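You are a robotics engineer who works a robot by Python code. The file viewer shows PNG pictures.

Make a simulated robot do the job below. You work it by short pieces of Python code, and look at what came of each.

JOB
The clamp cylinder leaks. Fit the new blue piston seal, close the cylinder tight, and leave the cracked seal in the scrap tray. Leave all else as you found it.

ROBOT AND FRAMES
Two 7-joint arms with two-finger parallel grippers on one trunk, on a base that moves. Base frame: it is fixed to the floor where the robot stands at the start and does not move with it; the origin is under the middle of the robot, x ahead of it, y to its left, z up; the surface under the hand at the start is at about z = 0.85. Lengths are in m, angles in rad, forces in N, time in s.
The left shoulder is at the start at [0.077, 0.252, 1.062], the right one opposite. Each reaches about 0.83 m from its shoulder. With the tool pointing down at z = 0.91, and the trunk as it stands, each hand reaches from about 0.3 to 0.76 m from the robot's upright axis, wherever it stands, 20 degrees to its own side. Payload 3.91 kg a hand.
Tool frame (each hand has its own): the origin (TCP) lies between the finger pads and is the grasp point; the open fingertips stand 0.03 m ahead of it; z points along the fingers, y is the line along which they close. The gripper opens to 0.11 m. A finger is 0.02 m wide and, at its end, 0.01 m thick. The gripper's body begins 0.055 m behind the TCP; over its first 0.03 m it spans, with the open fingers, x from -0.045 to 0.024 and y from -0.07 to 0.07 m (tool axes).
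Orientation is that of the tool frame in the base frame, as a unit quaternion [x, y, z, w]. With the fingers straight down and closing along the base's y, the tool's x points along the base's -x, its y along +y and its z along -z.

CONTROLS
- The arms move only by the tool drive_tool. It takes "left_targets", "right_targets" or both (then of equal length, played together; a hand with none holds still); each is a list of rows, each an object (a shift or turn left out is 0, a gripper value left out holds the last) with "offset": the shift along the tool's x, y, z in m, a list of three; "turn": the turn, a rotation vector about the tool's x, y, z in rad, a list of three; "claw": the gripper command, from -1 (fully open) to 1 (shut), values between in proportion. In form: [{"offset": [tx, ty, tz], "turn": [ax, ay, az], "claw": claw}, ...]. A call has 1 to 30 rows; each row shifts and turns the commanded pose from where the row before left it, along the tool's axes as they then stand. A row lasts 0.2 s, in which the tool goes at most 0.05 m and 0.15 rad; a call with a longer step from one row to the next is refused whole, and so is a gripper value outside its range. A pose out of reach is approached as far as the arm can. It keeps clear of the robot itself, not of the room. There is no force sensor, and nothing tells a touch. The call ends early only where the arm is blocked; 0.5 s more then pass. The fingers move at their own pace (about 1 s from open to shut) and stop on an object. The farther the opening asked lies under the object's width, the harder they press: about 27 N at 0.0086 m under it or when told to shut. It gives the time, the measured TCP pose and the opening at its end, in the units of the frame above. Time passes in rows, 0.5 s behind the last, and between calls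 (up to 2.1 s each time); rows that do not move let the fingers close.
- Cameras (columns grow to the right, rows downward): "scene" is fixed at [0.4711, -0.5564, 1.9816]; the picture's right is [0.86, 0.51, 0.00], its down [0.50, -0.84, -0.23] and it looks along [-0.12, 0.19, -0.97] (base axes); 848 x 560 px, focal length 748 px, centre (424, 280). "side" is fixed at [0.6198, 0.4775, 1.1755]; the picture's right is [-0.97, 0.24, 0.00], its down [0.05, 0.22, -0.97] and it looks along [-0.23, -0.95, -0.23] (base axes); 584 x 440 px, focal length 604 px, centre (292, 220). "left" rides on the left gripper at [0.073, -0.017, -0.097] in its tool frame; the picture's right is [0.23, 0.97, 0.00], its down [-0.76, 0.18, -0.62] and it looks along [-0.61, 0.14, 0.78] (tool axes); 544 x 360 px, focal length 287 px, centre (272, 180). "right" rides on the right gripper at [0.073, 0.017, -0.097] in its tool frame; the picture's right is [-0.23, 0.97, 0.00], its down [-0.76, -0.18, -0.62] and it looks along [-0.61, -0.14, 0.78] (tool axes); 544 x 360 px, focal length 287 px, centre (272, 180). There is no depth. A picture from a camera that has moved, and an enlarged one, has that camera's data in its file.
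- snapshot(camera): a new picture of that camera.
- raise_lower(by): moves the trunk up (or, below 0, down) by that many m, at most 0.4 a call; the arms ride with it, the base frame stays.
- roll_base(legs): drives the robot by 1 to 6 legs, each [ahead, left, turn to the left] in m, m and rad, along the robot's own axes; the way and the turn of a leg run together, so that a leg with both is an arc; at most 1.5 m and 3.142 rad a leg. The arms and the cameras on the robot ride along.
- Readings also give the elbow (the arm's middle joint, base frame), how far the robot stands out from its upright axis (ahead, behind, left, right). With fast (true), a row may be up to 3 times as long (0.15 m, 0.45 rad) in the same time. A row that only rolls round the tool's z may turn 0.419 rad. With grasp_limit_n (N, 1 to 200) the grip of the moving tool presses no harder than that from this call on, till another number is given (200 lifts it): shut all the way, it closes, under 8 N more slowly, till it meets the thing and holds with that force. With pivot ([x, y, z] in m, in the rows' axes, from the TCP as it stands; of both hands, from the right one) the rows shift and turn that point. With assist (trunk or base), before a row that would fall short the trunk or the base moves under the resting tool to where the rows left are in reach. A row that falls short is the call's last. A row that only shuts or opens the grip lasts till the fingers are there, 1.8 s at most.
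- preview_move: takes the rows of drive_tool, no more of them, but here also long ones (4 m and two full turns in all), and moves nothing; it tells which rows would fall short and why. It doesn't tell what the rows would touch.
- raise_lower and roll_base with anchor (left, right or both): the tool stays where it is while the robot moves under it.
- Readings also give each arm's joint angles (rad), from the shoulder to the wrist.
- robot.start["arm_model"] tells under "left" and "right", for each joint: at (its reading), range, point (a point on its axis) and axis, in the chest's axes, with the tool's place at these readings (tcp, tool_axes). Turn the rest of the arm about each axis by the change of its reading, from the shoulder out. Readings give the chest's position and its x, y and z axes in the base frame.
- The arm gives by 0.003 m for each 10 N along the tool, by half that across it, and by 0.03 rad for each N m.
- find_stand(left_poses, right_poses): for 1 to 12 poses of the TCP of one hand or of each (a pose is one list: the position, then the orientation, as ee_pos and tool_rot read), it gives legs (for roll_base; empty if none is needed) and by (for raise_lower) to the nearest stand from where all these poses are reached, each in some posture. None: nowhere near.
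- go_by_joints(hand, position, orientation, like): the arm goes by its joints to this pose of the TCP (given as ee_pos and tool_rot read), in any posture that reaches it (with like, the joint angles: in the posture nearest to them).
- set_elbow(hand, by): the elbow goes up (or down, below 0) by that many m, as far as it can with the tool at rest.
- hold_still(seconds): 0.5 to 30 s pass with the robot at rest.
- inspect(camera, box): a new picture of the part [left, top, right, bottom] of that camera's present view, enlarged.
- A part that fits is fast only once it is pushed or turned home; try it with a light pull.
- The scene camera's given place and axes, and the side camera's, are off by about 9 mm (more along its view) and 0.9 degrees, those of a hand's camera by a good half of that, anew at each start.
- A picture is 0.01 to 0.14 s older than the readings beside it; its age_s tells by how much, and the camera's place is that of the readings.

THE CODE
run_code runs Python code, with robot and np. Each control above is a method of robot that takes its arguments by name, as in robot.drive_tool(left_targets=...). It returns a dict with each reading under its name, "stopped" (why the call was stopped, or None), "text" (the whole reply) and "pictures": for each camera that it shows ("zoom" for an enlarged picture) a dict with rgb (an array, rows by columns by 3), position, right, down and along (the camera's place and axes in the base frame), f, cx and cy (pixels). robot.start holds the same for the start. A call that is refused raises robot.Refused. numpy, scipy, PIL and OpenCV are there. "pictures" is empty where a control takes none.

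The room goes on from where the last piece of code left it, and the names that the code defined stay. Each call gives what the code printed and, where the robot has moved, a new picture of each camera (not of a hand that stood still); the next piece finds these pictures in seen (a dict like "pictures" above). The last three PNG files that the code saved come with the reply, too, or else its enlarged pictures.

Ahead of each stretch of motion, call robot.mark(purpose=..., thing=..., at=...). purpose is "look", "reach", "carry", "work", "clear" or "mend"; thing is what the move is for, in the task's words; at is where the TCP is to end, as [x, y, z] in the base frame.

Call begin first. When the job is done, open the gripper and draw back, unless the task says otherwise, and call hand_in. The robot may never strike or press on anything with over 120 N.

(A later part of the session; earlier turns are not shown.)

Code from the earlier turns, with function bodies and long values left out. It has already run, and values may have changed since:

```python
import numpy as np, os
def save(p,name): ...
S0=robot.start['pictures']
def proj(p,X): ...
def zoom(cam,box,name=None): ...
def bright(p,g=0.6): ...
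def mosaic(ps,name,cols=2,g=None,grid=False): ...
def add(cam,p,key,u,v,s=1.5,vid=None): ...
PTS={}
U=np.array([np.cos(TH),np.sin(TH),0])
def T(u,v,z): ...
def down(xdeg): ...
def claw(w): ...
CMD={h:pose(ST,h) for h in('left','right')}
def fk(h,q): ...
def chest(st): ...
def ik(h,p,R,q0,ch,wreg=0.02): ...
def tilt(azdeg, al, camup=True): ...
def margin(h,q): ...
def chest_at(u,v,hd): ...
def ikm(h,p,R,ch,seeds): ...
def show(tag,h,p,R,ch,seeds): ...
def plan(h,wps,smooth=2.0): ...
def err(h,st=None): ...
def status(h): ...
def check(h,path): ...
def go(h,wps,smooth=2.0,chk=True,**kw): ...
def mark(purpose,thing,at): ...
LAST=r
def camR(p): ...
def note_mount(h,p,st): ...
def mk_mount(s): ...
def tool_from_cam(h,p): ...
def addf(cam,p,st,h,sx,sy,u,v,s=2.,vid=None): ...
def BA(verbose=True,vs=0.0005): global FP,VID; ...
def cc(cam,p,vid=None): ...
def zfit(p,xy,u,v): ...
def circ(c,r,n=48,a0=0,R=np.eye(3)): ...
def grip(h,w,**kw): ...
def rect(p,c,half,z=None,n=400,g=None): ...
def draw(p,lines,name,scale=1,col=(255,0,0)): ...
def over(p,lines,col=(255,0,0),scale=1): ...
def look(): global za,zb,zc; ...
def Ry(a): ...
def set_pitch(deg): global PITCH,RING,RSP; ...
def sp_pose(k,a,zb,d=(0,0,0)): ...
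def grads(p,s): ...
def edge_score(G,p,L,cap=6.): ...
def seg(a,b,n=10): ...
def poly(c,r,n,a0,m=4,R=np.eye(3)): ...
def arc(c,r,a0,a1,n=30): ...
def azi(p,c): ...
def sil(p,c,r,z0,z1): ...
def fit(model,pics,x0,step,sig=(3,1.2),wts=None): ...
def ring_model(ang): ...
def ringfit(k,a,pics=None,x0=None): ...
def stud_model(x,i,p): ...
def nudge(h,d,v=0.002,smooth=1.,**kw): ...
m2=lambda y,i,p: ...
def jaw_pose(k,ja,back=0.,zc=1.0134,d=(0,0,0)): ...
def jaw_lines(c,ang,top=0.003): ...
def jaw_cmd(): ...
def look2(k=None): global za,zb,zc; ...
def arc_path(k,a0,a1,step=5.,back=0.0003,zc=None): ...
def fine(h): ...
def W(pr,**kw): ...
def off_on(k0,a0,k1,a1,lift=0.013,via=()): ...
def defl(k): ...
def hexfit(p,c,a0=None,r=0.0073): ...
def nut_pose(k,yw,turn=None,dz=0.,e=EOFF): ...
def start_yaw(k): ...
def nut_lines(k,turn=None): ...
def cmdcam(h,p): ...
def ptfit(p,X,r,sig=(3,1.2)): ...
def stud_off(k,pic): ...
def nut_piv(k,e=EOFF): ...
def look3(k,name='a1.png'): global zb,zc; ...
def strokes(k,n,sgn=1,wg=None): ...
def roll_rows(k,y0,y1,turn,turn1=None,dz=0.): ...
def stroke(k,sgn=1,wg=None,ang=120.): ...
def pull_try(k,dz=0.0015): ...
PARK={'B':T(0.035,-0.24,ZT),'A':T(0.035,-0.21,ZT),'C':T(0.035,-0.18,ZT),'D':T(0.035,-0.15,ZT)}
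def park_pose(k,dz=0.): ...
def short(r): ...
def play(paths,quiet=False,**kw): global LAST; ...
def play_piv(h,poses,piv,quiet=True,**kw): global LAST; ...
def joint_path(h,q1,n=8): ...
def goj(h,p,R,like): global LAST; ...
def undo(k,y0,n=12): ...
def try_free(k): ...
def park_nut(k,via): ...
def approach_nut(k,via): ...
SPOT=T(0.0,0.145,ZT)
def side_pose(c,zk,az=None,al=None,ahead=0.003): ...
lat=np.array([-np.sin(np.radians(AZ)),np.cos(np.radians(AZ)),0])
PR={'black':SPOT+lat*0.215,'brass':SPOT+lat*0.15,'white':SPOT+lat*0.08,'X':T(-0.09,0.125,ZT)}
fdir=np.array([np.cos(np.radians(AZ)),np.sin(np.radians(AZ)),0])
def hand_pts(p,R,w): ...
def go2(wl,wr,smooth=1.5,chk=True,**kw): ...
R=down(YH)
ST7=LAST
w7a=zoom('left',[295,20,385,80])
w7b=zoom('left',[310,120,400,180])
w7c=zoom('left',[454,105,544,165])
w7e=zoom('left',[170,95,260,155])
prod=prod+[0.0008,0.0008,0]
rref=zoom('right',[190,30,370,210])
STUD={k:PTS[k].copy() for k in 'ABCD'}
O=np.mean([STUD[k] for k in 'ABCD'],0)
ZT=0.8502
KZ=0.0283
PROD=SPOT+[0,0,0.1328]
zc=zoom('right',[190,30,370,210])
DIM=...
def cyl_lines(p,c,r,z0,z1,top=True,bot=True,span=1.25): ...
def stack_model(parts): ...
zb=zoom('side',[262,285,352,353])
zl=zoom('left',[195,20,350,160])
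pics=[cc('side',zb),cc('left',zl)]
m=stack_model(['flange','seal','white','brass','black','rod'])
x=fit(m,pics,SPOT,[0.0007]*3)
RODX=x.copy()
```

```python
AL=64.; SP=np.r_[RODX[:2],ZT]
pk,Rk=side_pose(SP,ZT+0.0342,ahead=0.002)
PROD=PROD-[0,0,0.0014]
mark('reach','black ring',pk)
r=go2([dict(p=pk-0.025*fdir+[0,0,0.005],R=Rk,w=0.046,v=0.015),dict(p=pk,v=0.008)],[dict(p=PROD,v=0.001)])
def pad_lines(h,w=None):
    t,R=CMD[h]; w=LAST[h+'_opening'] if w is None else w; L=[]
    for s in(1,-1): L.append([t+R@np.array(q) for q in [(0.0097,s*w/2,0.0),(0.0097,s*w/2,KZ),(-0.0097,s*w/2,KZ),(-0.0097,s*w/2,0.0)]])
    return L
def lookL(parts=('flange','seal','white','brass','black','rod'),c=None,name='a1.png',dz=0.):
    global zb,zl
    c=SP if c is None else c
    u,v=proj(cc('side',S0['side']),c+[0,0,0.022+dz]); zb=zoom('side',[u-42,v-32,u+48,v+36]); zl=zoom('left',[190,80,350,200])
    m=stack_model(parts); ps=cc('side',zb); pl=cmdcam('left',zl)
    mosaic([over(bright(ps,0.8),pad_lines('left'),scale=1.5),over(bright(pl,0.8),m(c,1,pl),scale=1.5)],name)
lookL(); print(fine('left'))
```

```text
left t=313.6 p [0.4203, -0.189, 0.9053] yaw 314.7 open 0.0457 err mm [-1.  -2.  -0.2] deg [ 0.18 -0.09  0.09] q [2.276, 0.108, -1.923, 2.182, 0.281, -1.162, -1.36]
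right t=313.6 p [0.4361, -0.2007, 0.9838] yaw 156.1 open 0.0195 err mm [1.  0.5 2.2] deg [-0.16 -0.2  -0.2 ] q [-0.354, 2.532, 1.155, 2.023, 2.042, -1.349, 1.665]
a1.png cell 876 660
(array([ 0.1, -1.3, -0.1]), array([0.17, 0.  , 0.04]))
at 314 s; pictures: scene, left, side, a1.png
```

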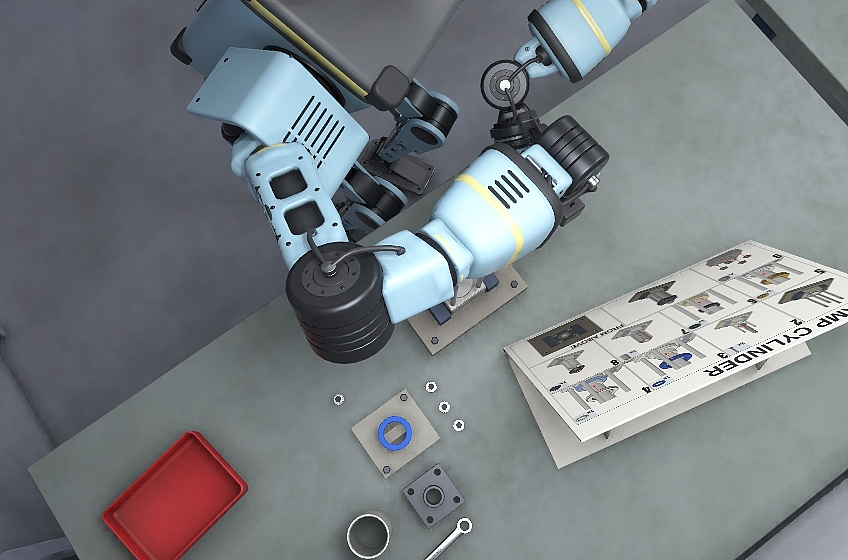

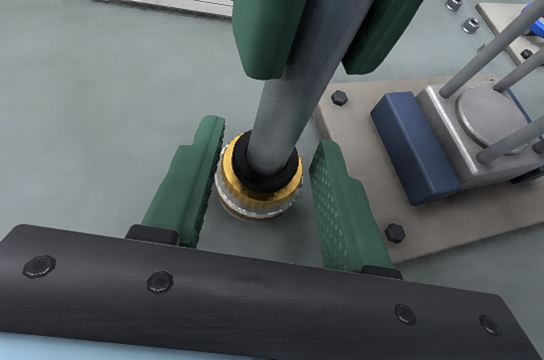

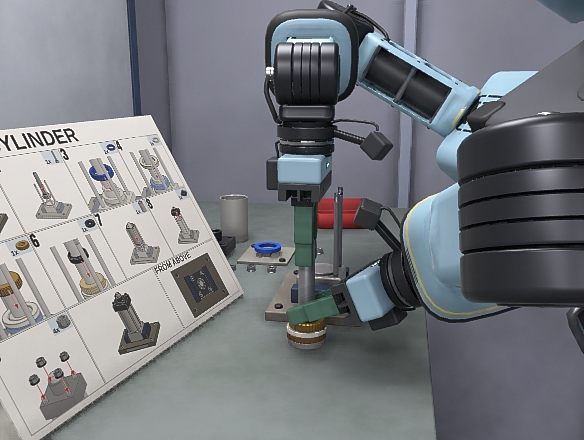

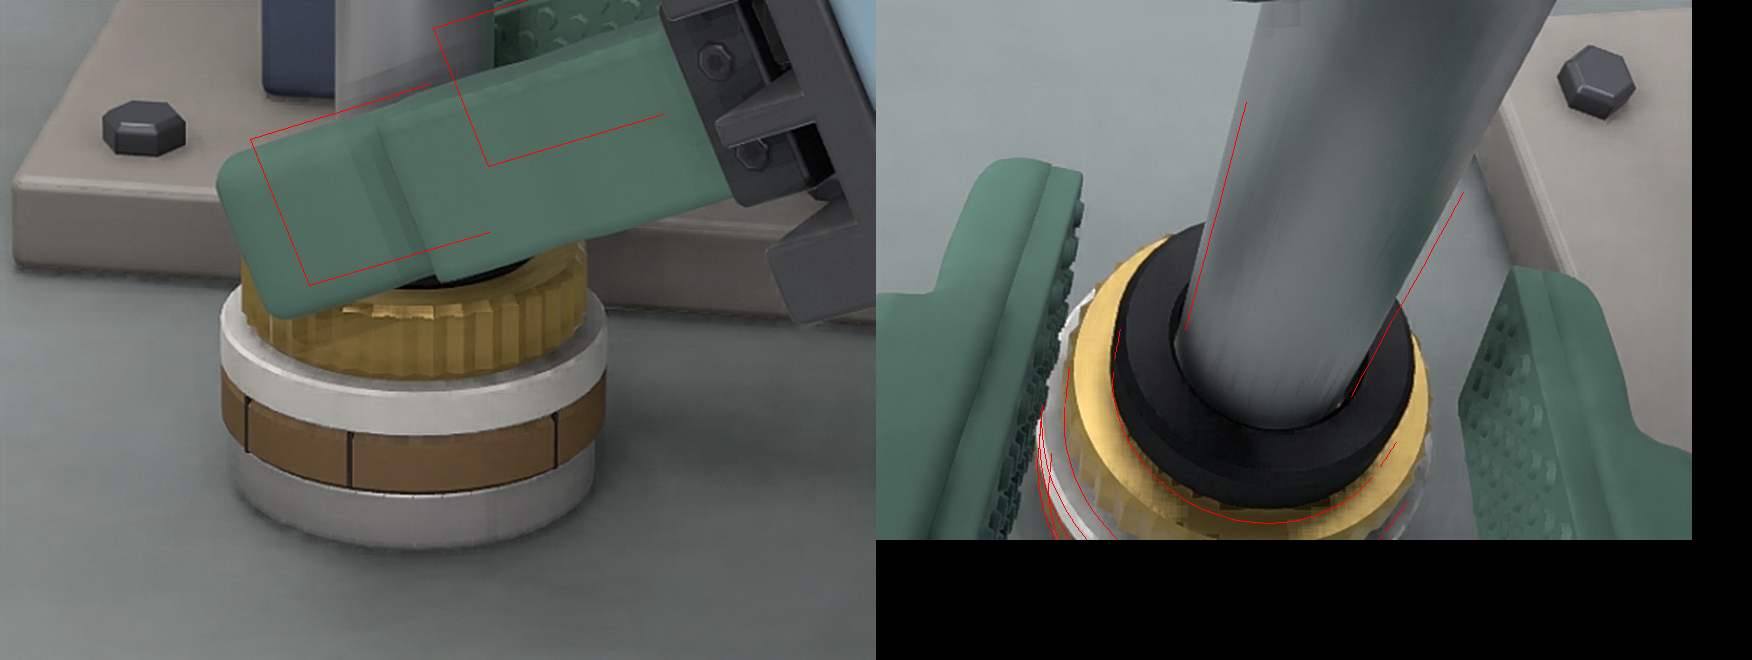

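```python
ps=cc('side',zb); m=stack_model(['flange','seal','white','brass'])
mz=lambda y,i,p:m(np.array([y[0]*U[0]+RODX[0],y[0]*U[1]+RODX[1],y[1]]),i,p)
y=fit(mz,[ps],[0,0.851],[0.0005]*2); print('side: shift along u, base z',y)
def rel_fit(parts,c,box=(180,60,350,230),show='a2.png'):
    """stack's place as the left camera sees it from the commanded pose, minus c: along the approach, sideways, up"""
    zl=zoom('left',box); pl=cmdcam('left',zl); m=stack_model(parts)
    x=fit(m,[pl],c,[0.0007]*3); d=(x-c)*1000
    if show: save(over(bright(pl,0.8),m(x,1,pl),scale=2),show)
    print('seen offset: ahead %.1f left %.1f up %.1f mm'%(d@fdir,d@lat,d[2])); return x
x=rel_fit(['flange','seal','white','brass','black','rod'],SP)
```

```text
side: shift along u, base z [9.95395057e-05 8.51321256e-01]
seen offset: ahead 0.4 left 0.7 up 3.5 mm
at 314 s; pictures: a2.png
```

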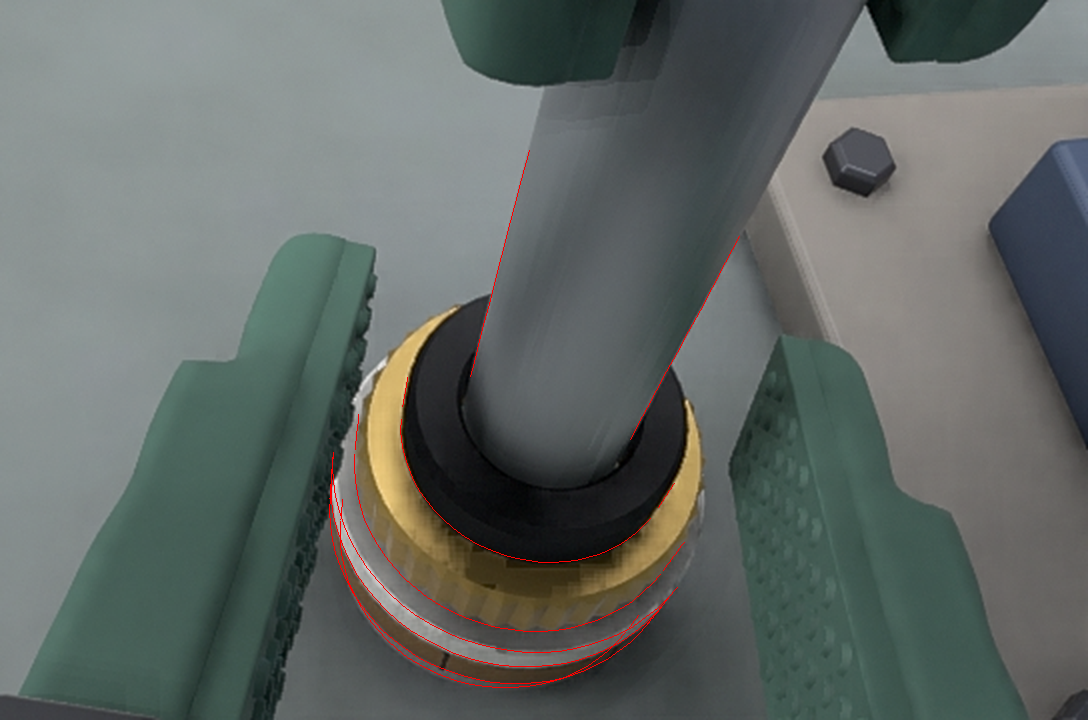

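```python
ZL=0.8512; SP[2]=ZL
LB=0.0014*fdir+0.0007*lat+np.array([0,0,0.0003])
def spose(c,zk,ahead=0.002,lb=None):
    p,R=side_pose(c,zk,ahead=ahead); return p+(LB if lb is None else lb),R
pk,Rk=spose(SP,ZL+0.0336)
r=play({'left':[(pk,Rk),(pk,Rk,1.0)]}); kref=zoom('left',[180,60,350,230])
mark('carry','black ring',side_pose(PR['black'],ZL+0.002)[0])
r=nudge('left',[0,0,0.012],v=0.003)
lookL(('flange','seal','white','brass','rod')); print(fine('left'),fine('right'))
```

```text
left t=314.5 p [0.4225, -0.1889, 0.9077] yaw 314.7 open 0.032 err mm [-0.3 -1.4  1.5] deg [ 0.18 -0.09  0.09] q [2.279, 0.11, -1.922, 2.178, 0.286, -1.157, -1.363]
left t=315.8 p [0.422, -0.1879, 0.9173] yaw 314.7 open 0.032 err mm [-0.8 -0.4 -0.9] deg [ 0.22  0.11 -0.11] q [2.3, 0.115, -1.902, 2.185, 0.316, -1.154, -1.37]
a1.png cell 876 660
(array([-0.6, -0.4,  0.6]), array([ 0.11,  0.04, -0.06])) (array([1.2, 0.2, 2. ]), array([-0.14, -0.23, -0.25]))
at 316 s; pictures: scene, left, side, a1.png
```

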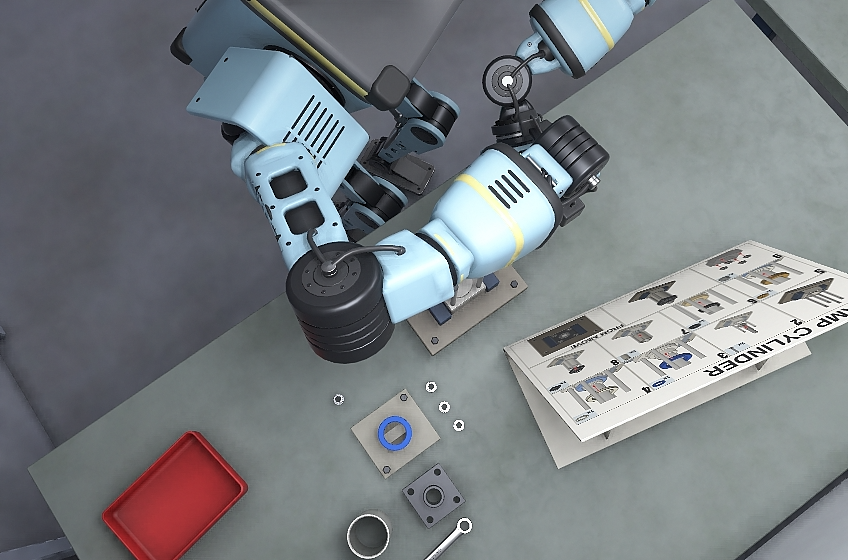

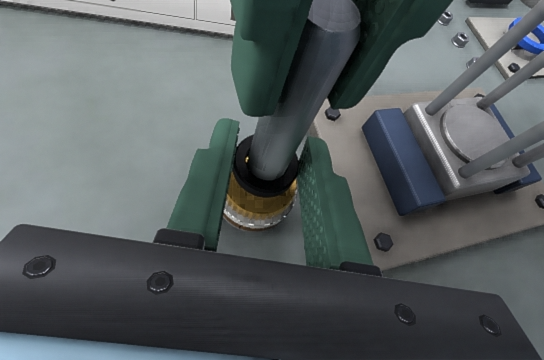

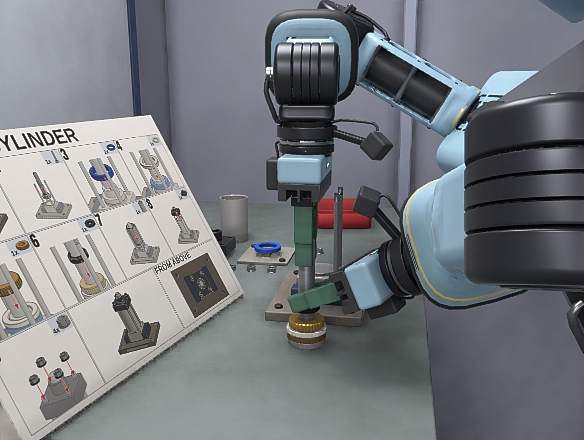

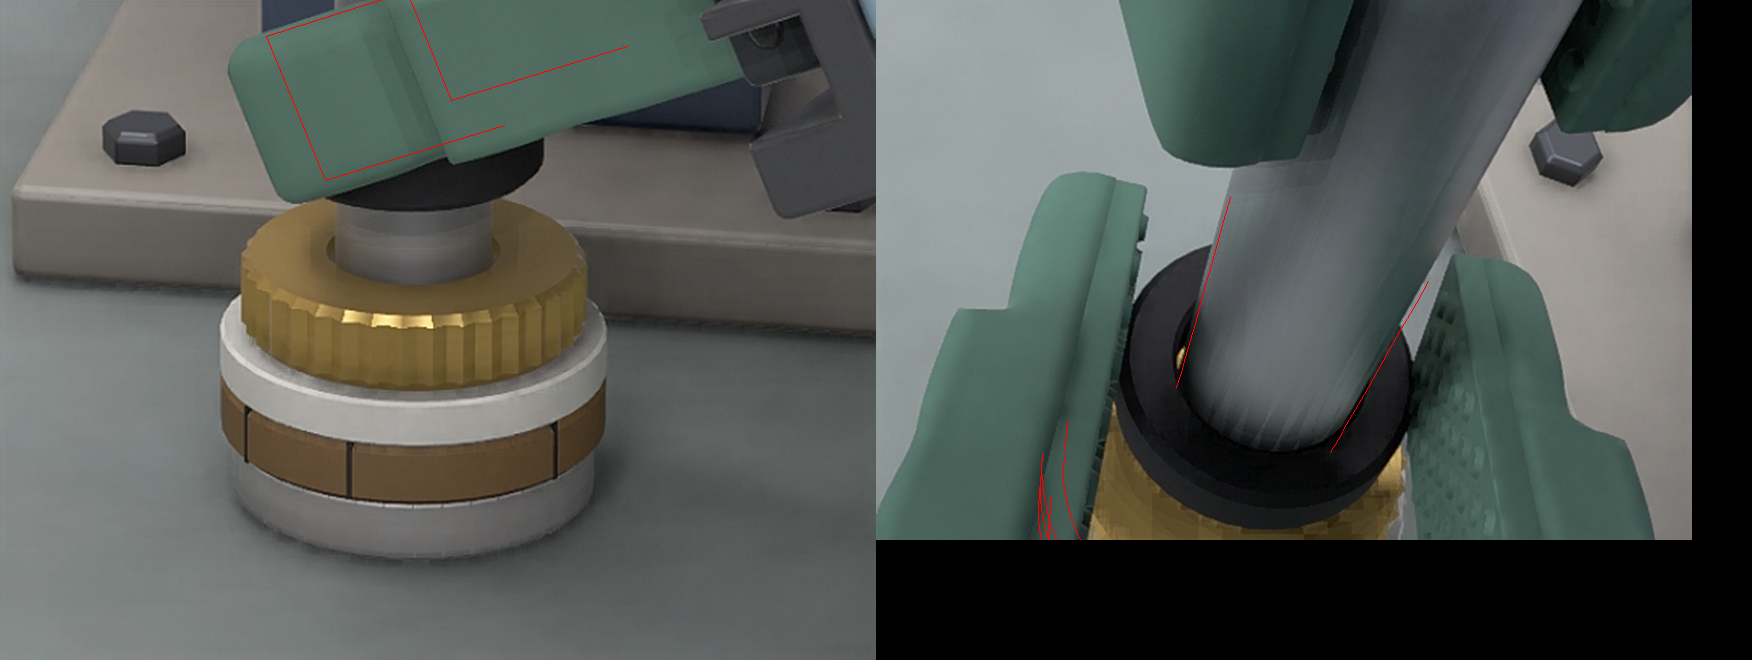

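```python
for k in PR: PR[k][2]=ZL
PR['black']=SP+lat*0.20; PR['brass']=SP+lat*0.14; PR['white']=SP+lat*0.072
PWAIT=T(0.0,0.02,1.065)
mark('clear','piston rod',PWAIT)
r=grip('right',0.03); t=CMD['right'][0]
r=go('right',[dict(p=t+[0,0,0.04],v=0.025),dict(p=T(0,0.09,1.06),R=down(185)),dict(p=PWAIT,R=down(230))],smooth=1.5)
x=fit(stack_model(['flange','seal','white','brass']),[cc('side',zoom('side',[262,285,352,353])),cc('left',zoom('left',[180,100,350,260]))],SP,[0.0005]*3); print((x-SP)*1000)
def off_rod(name,zk_table,ahead=0.002,top=0.998):
    t,R=CMD['left']; p,R=spose(PR[name],ZL+zk_table,ahead); up=t.copy(); up[2]=spose(SP,top)[0][2]
    mark('carry',name+' ring',p)
    return go('left',[dict(p=up,v=0.018),dict(p=up+lat*0.05+[0,0,0.004],v=0.03),dict(p=p+[0,0,0.04],v=0.035),dict(p=p+[0,0,0.006],v=0.012),dict(p=p+[0,0,0.0015],v=0.003)],smooth=1.5)
r=off_rod('black',0.0013)
lookL(('black',),c=PR['black']-[0,0,0.032],dz=0.015); print(fine('left'))
```

```text
right t=316.4 p [0.4358, -0.2024, 0.9816] yaw 156.1 open 0.0299 err mm [ 0.7 -1.2  0. ] deg [-0.02 -0.11 -0.2 ] q [-0.358, 2.532, 1.152, 2.025, 2.039, -1.344, 1.667]
right t=319.4 p [0.3851, -0.3156, 1.0638] yaw 229.9 open 0.0299 err mm [ 0.6 -0.2 -1.2] deg [-0.06 -0.41 -0.1 ] q [-0.293, 2.131, 1.384, 2.138, 2.108, -1.723, 0.264]
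[ 0.42162015 -1.07839067 -0.17138887]
left t=323.4 p [0.5642, -0.0473, 0.8744] yaw 314.9 open 0.032 err mm [-0.  -1.2 -1. ] deg [-0.02 -0.07 -0.06] q [2.15, 0.597, -1.93, 1.99, 0.202, -0.593, -1.66]
Traceback (most recent call last):
  File "code85", line 14, in <module>
    lookL(('black',),c=PR['black']-[0,0,0.032],dz=0.015); print(fine('left'))
    ~~~~~^^^^^^^^^^^^^^^^^^^^^^^^^^^^^^^^^^^^^^^^^^^^^^^
  File "code82", line 14, in lookL
    u,v=proj(cc('side',S0['side']),c+[0,0,0.022+dz]); zb=zoom('side',[u-42,v-32,u+48,v+36]); zl=zoom('left',[190,80,350,200])
                                                         ~~~~^^^^^^^^^^^^^^^^^^^^^^^^^^^^^^
  File "code7", line 25, in zoom
    r=robot.inspect(camera=cam,box=[int(b) for b in box]); p=r['pictures']['zoom']
Refused: 447 is not a number from 0 to 440
at 323 s; pictures: scene, right, left, side, 405_zoom.png, 406_zoom.png
```

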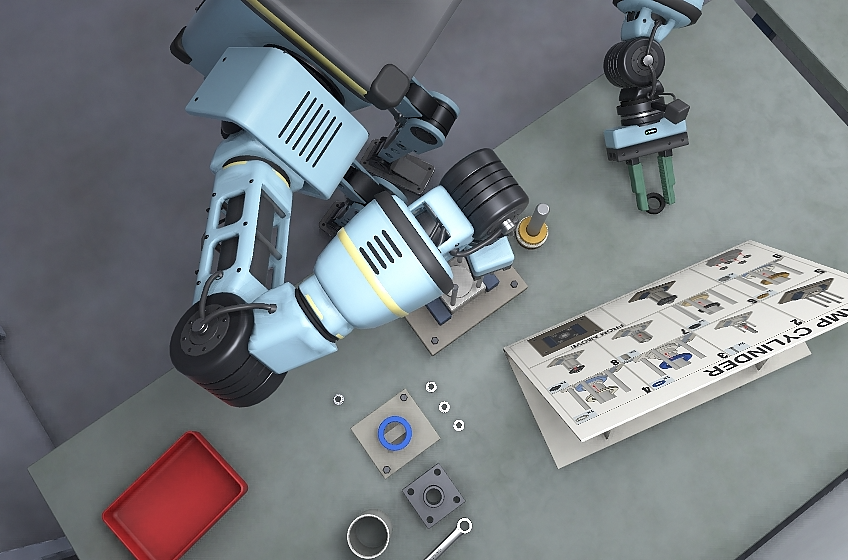

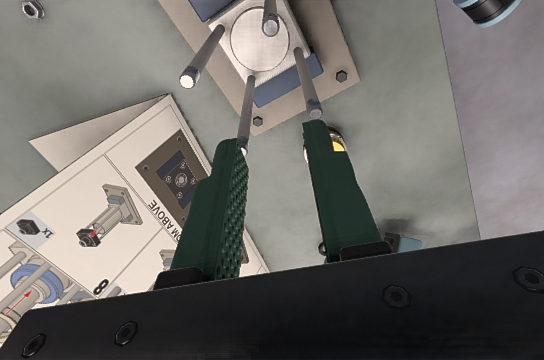

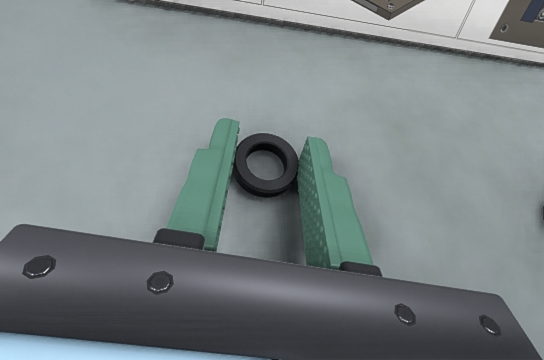

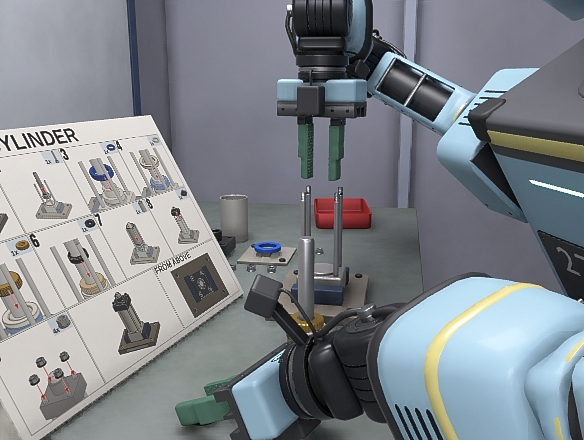

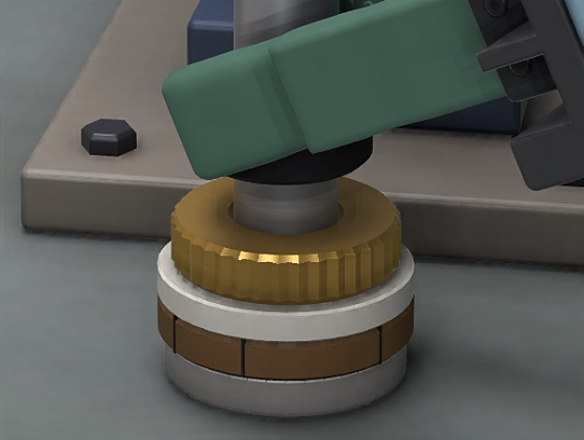

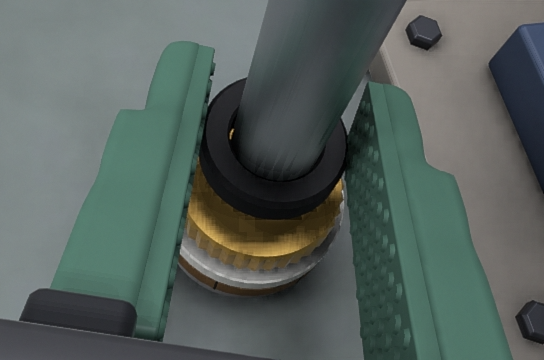

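```python
_zoom0=zoom
SZ={'scene':(848,560),'side':(584,440),'left':(544,360),'right':(544,360)}
def zoom(cam,box,name=None):
    W_,H_=SZ[cam]; b=np.array(box,float); w,h=b[2]-b[0],b[3]-b[1]
    x0=np.clip(b[0],0,W_-w); y0=np.clip(b[1],0,H_-h)
    return _zoom0(cam,[x0,y0,x0+w,y0+h],name)
def zoom_at(cam,X,w):
    p=cc(cam,S0[cam]) if cam in('scene','side') else cmdcam(cam,S0[cam]); u,v=proj(p,X); h=w*SZ[cam][1]/SZ[cam][0]
    return zoom(cam,[u-w/2,v-h/2,u+w/2,v+h/2])
r=nudge('left',[0,0,-0.0015],v=0.0015,smooth=0.5); PUT={'black':CMD['left']}
h1=zoom('left',[190,100,340,200]); print(fine('left'))
mark('clear','black ring',CMD['left'][0]+[0,0,0.02]); r=grip('left',0.046); h2=zoom('left',[190,100,340,200])
zs=zoom_at('scene',SP+[0,0,0.06],110)
def top_model(x,i,p): return [arc(x+[0,0,0.1336],0.0081,0,6.283),arc(x+[0,0,0.032],0.0205,2.6,7.0),arc(x+[0,0,0.0217],0.0245,2.9,6.7)]
ps=cc('scene',zs); y=fit(lambda y,i,p:top_model(np.r_[y,ZL],i,p),[ps],SP[:2],[0.0005]*2); print('scene',(y-SP[:2])*1000)
mosaic([h1,h2],'a1.png'); save(over(ps,top_model(np.r_[y,ZL],0,ps)),'a2.png')
```

```text
left t=324.0 p [0.564, -0.0472, 0.8748] yaw 314.9 open 0.032 err mm [-0.2 -1.1  0.9] deg [-0.02 -0.07 -0.06] q [2.149, 0.597, -1.929, 1.99, 0.201, -0.593, -1.66]
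(array([ 0.5, -0.9,  0.8]), array([-0.09, -0.11, -0.02]))
left t=324.5 p [0.5636, -0.0471, 0.8738] yaw 314.9 open 0.0462 err mm [-0.6 -1.  -0.1] deg [-0.02 -0.07 -0.06] q [2.145, 0.597, -1.929, 1.988, 0.197, -0.593, -1.66]
scene [ 0.50840515 -0.85878005]
a1.png cell 544 360
at 325 s; pictures: scene, left, side, a1.png, a2.png
```

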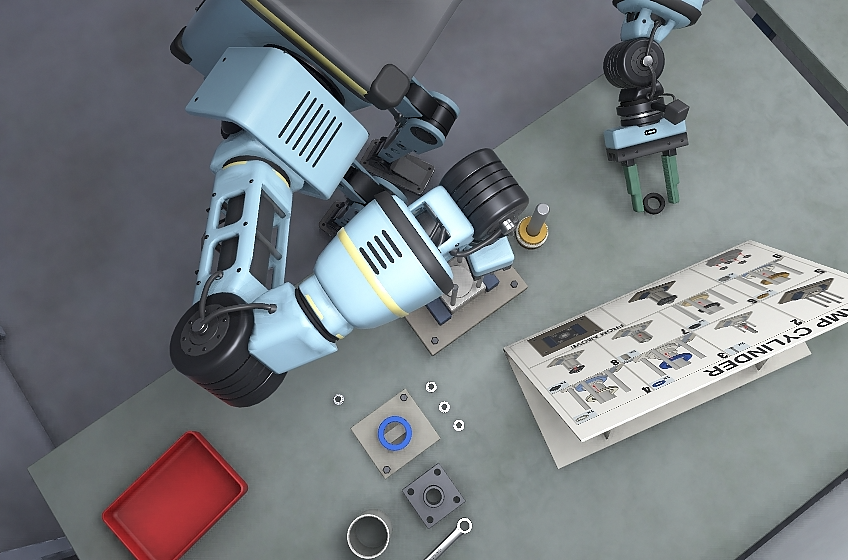

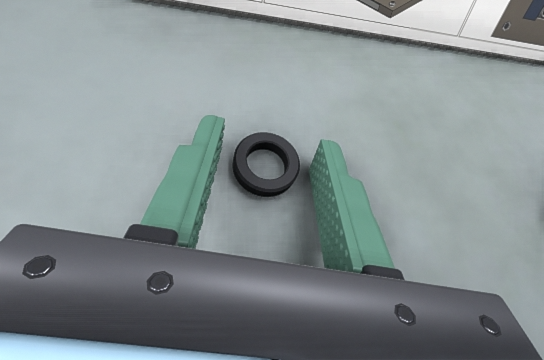

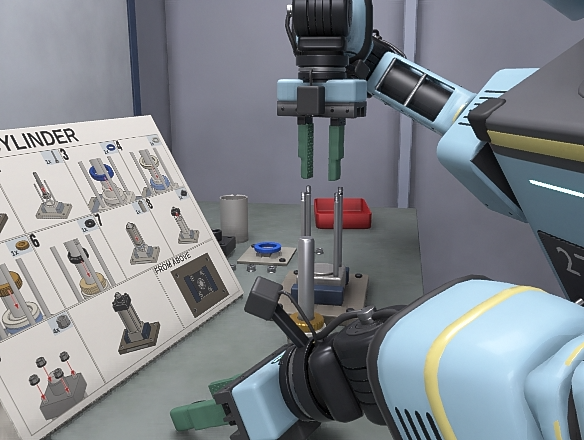

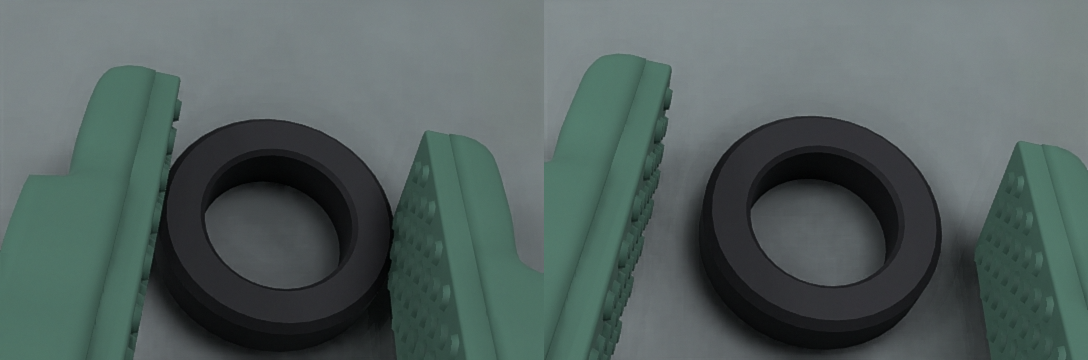

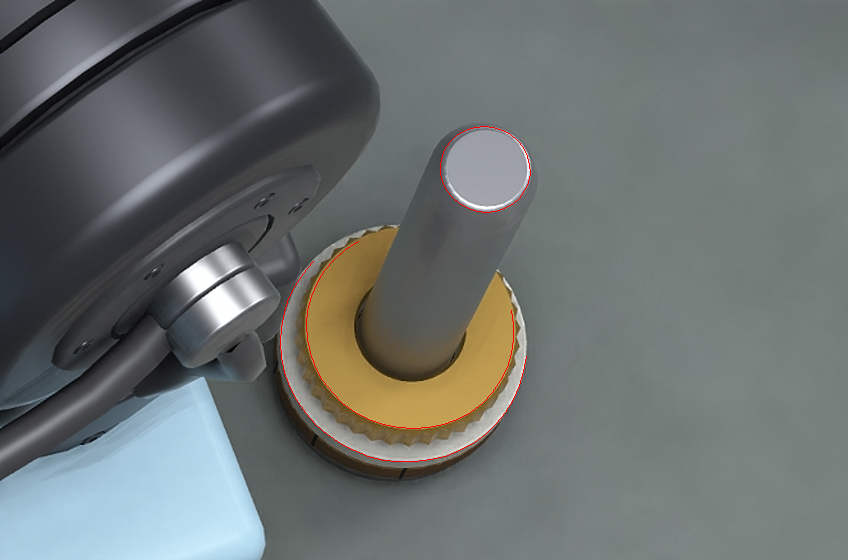

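```python
SP[:2]=y; LB=0.0005*fdir+0.0005*lat+np.array([0,0,0.0002])
pn,Rn=spose(SP,ZL+0.0236,0.003); t=CMD['left'][0]
RB=np.array([-0.0006,0.0,0.0]); PR_=SP+[0,0,0.1336]+RB
mark('reach','brass nut',pn)
r=go2([dict(p=t+[0,0,0.018]-0.01*fdir,w=0.058,v=0.015),dict(p=pn+lat*0.05-0.05*fdir+[0,0,0.012],v=0.035),dict(p=pn-0.042*fdir+[0,0,0.006],v=0.025),dict(p=pn-0.012*fdir+[0,0,0.001],v=0.014),dict(p=pn,v=0.006)],
      [dict(p=T(0,0.08,1.06),R=down(310),wv=0.3),dict(p=PR_+[0,0,0.05],R=down(385),wv=0.3),dict(p=PR_+[0,0,0.03],R=down(40),v=0.014,wv=0.2),dict(p=PR_,v=0.012)],fast=True)
def rod_off(pic,c=None):
    c=SP if c is None else c
    q=cmdcam('right',pic); m=lambda y,i,p:[arc(np.r_[y,c[2]+0.1336],0.008,0,2*np.pi,50)]+sil(p,np.r_[y,0],0.01,c[2]+0.06,c[2]+0.125)
    y=fit(m,[q],c[:2],[0.0006]*2); return (y-c[:2])*1000,over(bright(q,0.7),m(y,0,q))
zc=zoom('right',[200,80,350,230]); d,im=rod_off(zc); print('rod seen off',d); save(im,'a3.png')
lookL(('flange','seal','white','brass','rod')); x=rel_fit(['flange','seal','white','brass','rod'],SP); print(fine('left'),fine('right'))
```

```text
left t=327.8 p [0.4229, -0.1898, 0.8953] yaw 314.9 open 0.0582 err mm [-0.3 -1.2 -0.8] deg [-0.02 -0.07 -0.06] q [2.117, 0.148, -1.829, 2.166, 0.244, -1.197, -1.518]
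right t=327.8 p [0.4335, -0.203, 0.9829] yaw 39.9 open 0.0299 err mm [-1.3 -1.5 -1.9] deg [-0.25  0.03 -0.12] q [-0.712, 2.471, 1.587, 2.025, 1.864, -1.649, -2.471]
rod seen off [-0.48378222 -0.22568246]
a1.png cell 876 660
seen offset: ahead -1.3 left 0.8 up 1.4 mm
(array([ 0.1, -1.3,  0.1]), array([-0.02, -0.11, -0.02])) (array([-1.2, -0.8, -1.9]), array([-0.23,  0.04, -0.15]))
at 328 s; pictures: scene, right, left, side, a3.png, a1.png, a2.png
```

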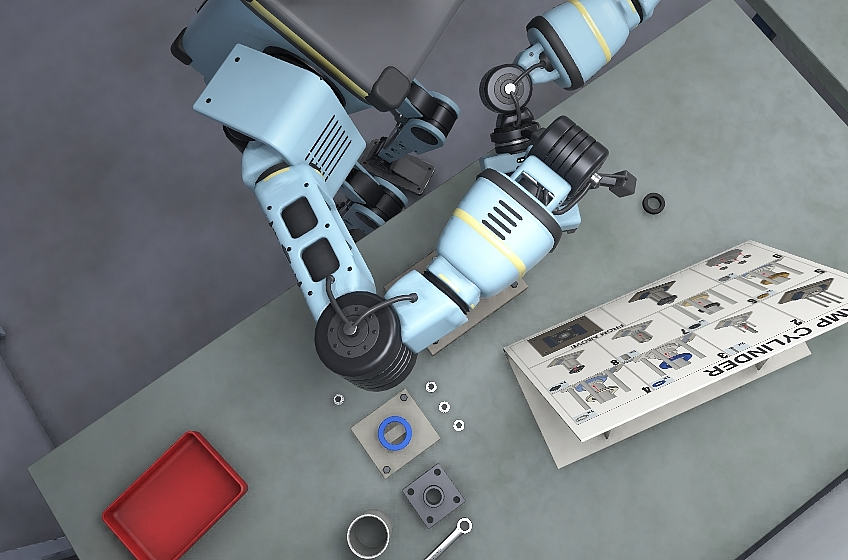

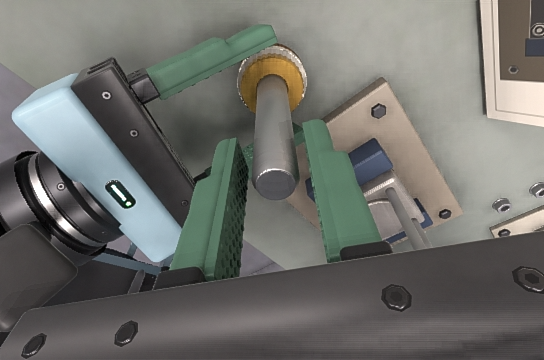

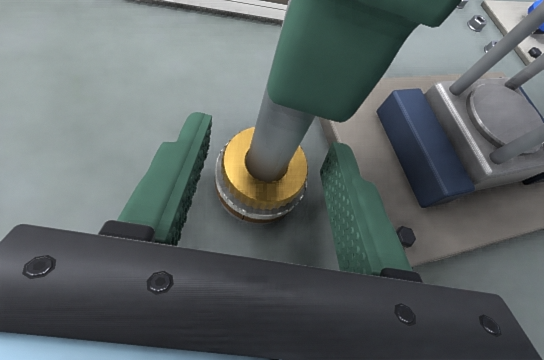

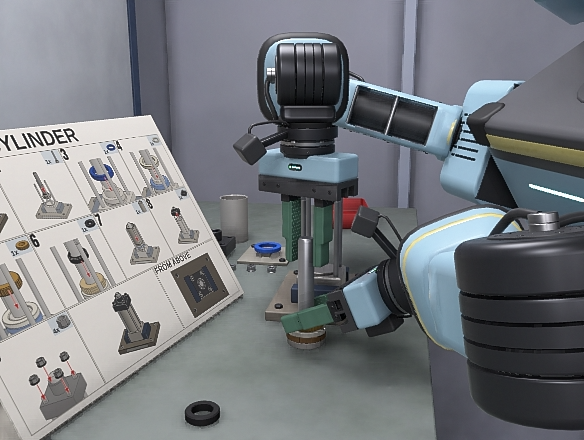

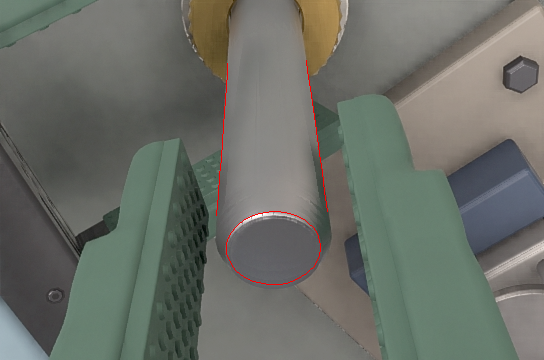

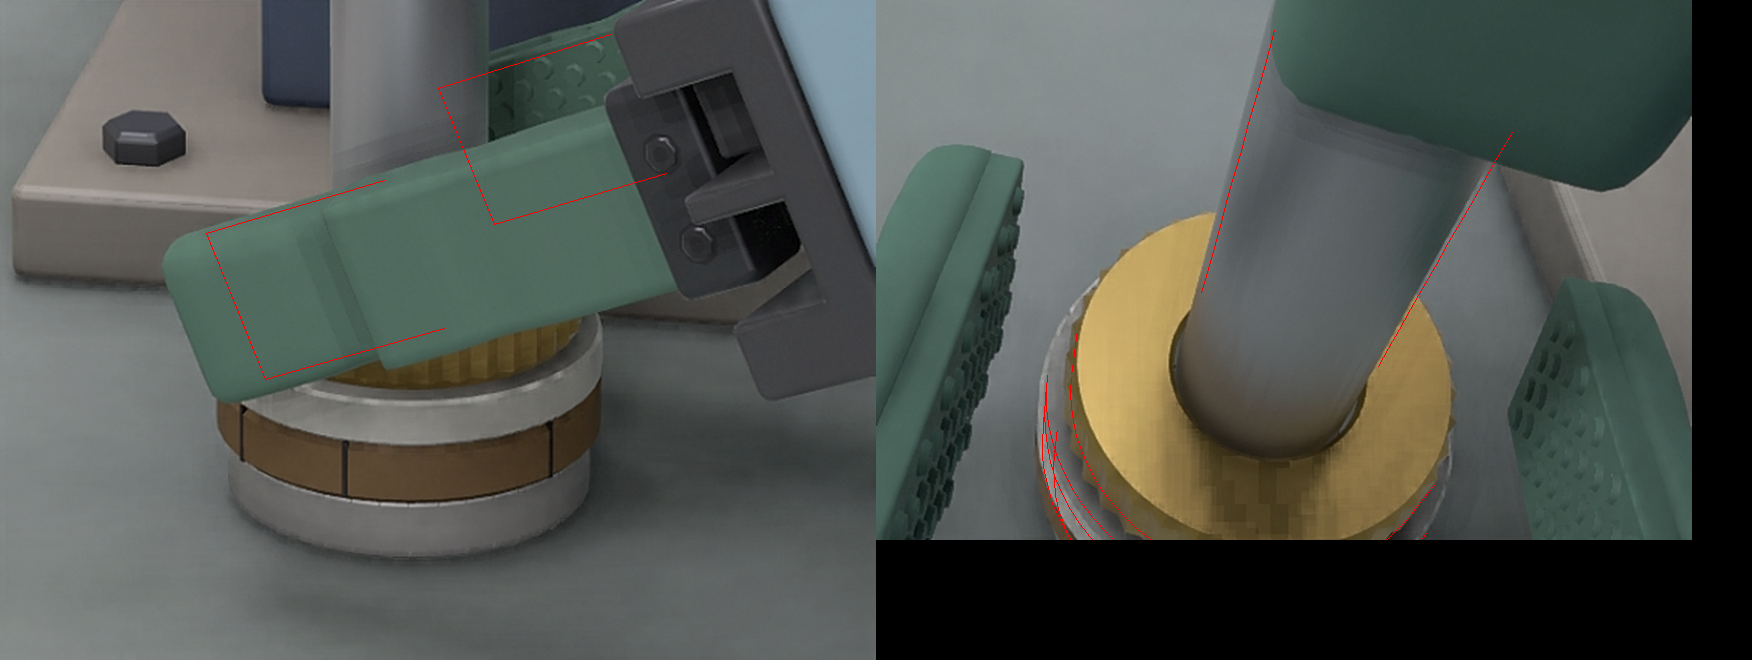

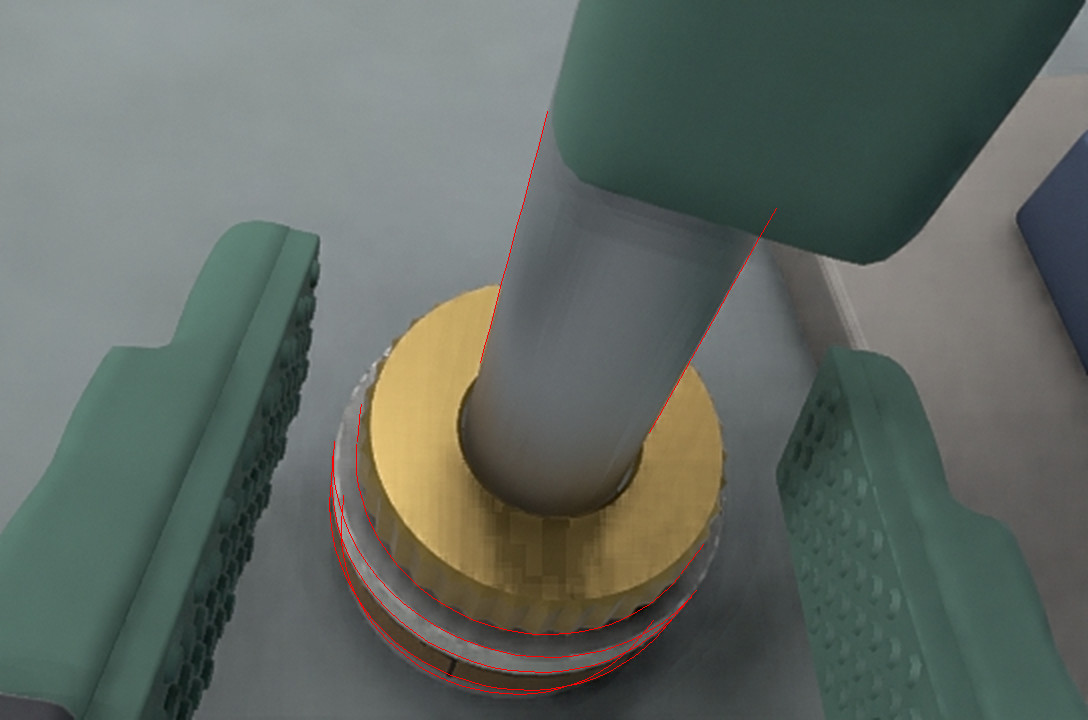

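```python
PR_=PR_+[0.0011,0.0009,0.002]
mark('work','brass nut',PR_)
r=play({'left':[(pn,Rn),(pn,Rn,1.0)],'right':[(PR_,down(40)),(PR_,down(40),1.0)]})
def rod_roll(y0,y1,step=22.,first=8.):
    s=np.sign(y1-y0); tot=abs(y1-y0); n=int(np.ceil((tot-first-6)/step))
    ys=[y0+s*first]+[y0+s*(first+(tot-first-6)*i/n) for i in range(1,n+1)]+[y1]
    return [(PR_,down(y)) for y in ys]
def shot():
    return zoom('side',[278,312,338,357]),zoom('left',[200,110,335,230])
a0,b0=shot()
r=play({'right':rod_roll(400,300,step=12.,first=4.)}); a1,b1=shot()
mosaic([a0,a1,b0,b1],'a1.png',g=0.8); print(fine('left'),fine('right'))
```

```text
left t=329.0 p [0.423, -0.1897, 0.8956] yaw 314.5 open 0.043 err mm [-0.2 -1.1 -0.5] deg [ 0.13 -0.13 -0.1 ] q [2.117, 0.147, -1.833, 2.164, 0.243, -1.197, -1.518]
right t=329.0 p [0.4347, -0.2005, 0.9844] yaw 39.9 open 0.0195 err mm [-1.2  0.1 -2.4] deg [-0.11 -0.04 -0.12] q [-0.726, 2.477, 1.606, 2.018, 1.859, -1.662, -2.468]
right t=331.4 p [0.4352, -0.2021, 0.9852] yaw 300.0 open 0.0195 err mm [-0.7 -1.5 -1.6] deg [-0.37 -0.18 -0.  ] q [-0.583, 2.484, 1.431, 2.019, 1.922, -1.545, -0.763]
a1.png cell 584 440
(array([-0.5,  0.6,  0.1]), array([-0.13, -0.05,  0.02])) (array([-0.5, -1.6, -1.4]), array([-0.36, -0.18,  0.  ]))
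at 331 s; pictures: scene, right, left, side, a1.png
```

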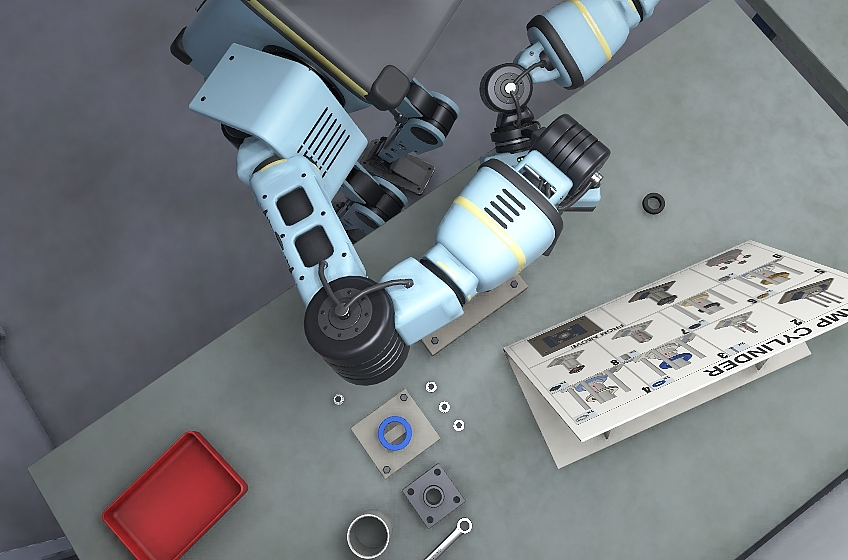

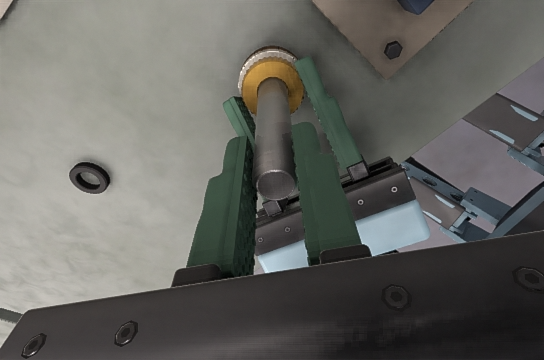

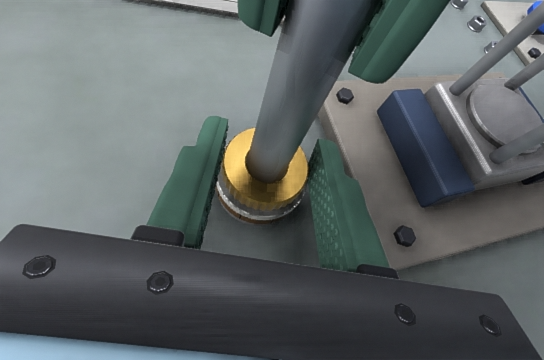

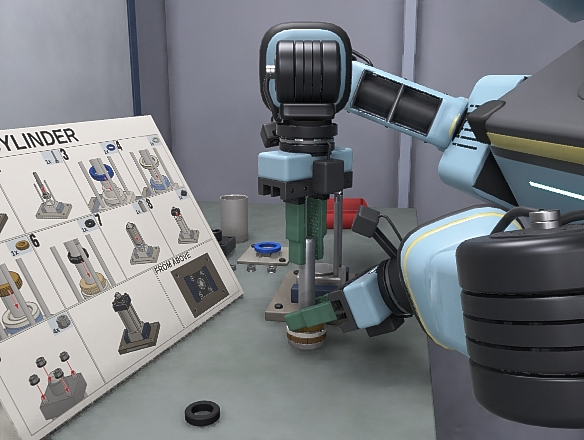

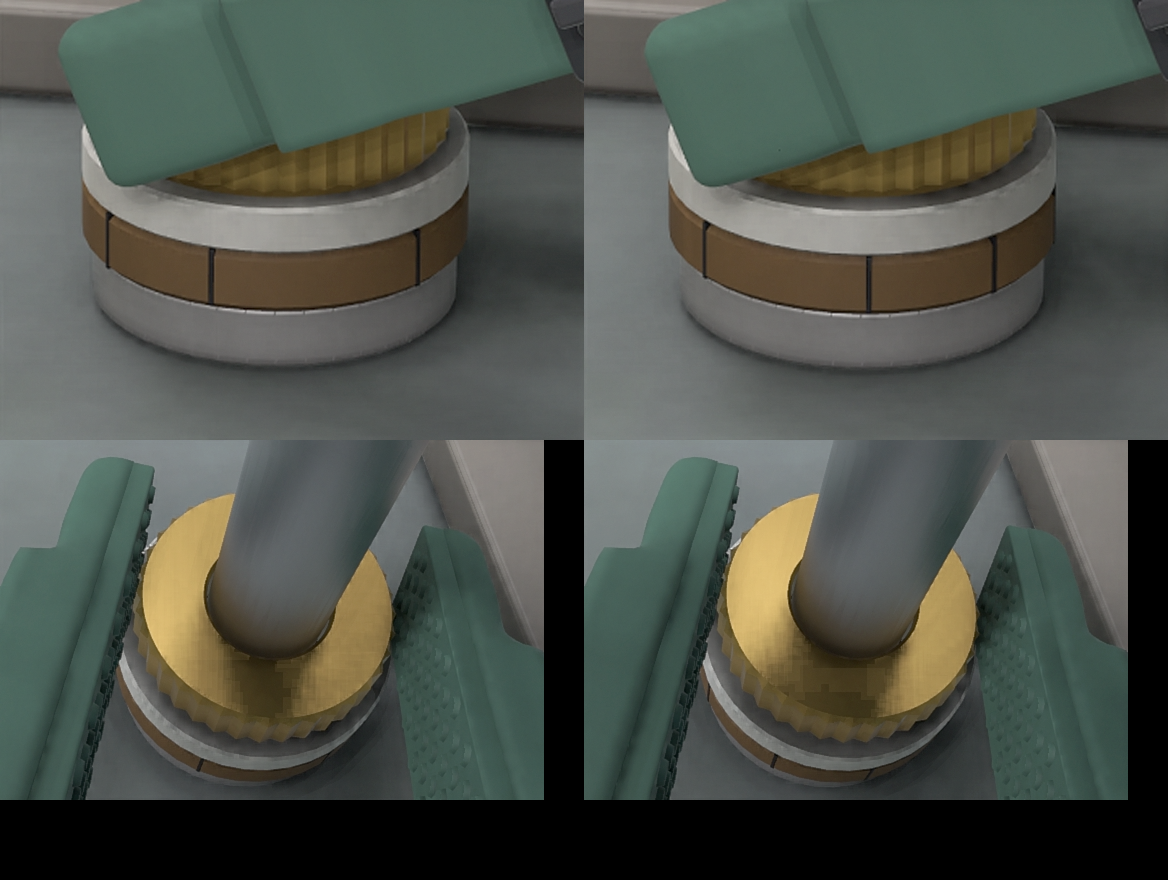

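```python
PB=0.0015; BT=100.
def brass_stroke(y0,y1,dz_extra=0.):
    global BT
    pr=rod_roll(y0,y1); b1=BT+(y0-y1); p0=CMD['left'][0]; p1=pn+[0,0,b1/360*PB+dz_extra]
    pl=[(p0+(p1-p0)*(i+1)/len(pr),Rn) for i in range(len(pr))]; BT=b1
    return play({'left':pl,'right':pr})
def rewind(y0,y1):
    return play({'right':[(PR_,down(y0),claw(0.028))]+rod_roll(y0,y1,step=23.3,first=16.)+[(PR_,down(y1),claw(0.008))]},quiet=True)
r=brass_stroke(300,100); a1,b1=shot()
r=rewind(100,400); r=brass_stroke(400,100); a2,b2=shot()
mosaic([a1,a2,b1,b2],'a1.png',g=0.8); print(BT,fine('left'),fine('right'))
```

```text
left t=333.9 p [0.4243, -0.1885, 0.8972] yaw 314.5 open 0.043 err mm [ 1.1  0.1 -0.2] deg [-0.03 -0.34  0.  ] q [2.115, 0.15, -1.833, 2.164, 0.239, -1.192, -1.52]
right t=333.9 p [0.4361, -0.2002, 0.9852] yaw 100.1 open 0.0195 err mm [ 0.2  0.4 -1.6] deg [0.15 0.18 0.07] q [-0.326, 2.543, 1.126, 2.016, 2.072, -1.33, 2.625]
left t=341.4 p [0.4239, -0.1881, 0.8997] yaw 314.9 open 0.043 err mm [0.7 0.5 1.1] deg [-0.02 -0.07 -0.06] q [2.131, 0.148, -1.836, 2.166, 0.251, -1.19, -1.51]
right t=341.4 p [0.4353, -0.201, 0.987] yaw 100.1 open 0.0194 err mm [-0.6 -0.4  0.2] deg [-0.25  0.06  0.07] q [-0.347, 2.538, 1.157, 2.014, 2.056, -1.36, 2.639]
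a1.png cell 584 440
600.0 (array([1.4, 0. , 0.9]), array([-0.02, -0.1 , -0.05])) (array([-1.1,  0.1,  0.1]), array([-0.27,  0.02,  0.01]))
at 341 s; pictures: scene, right, side, a1.png
```

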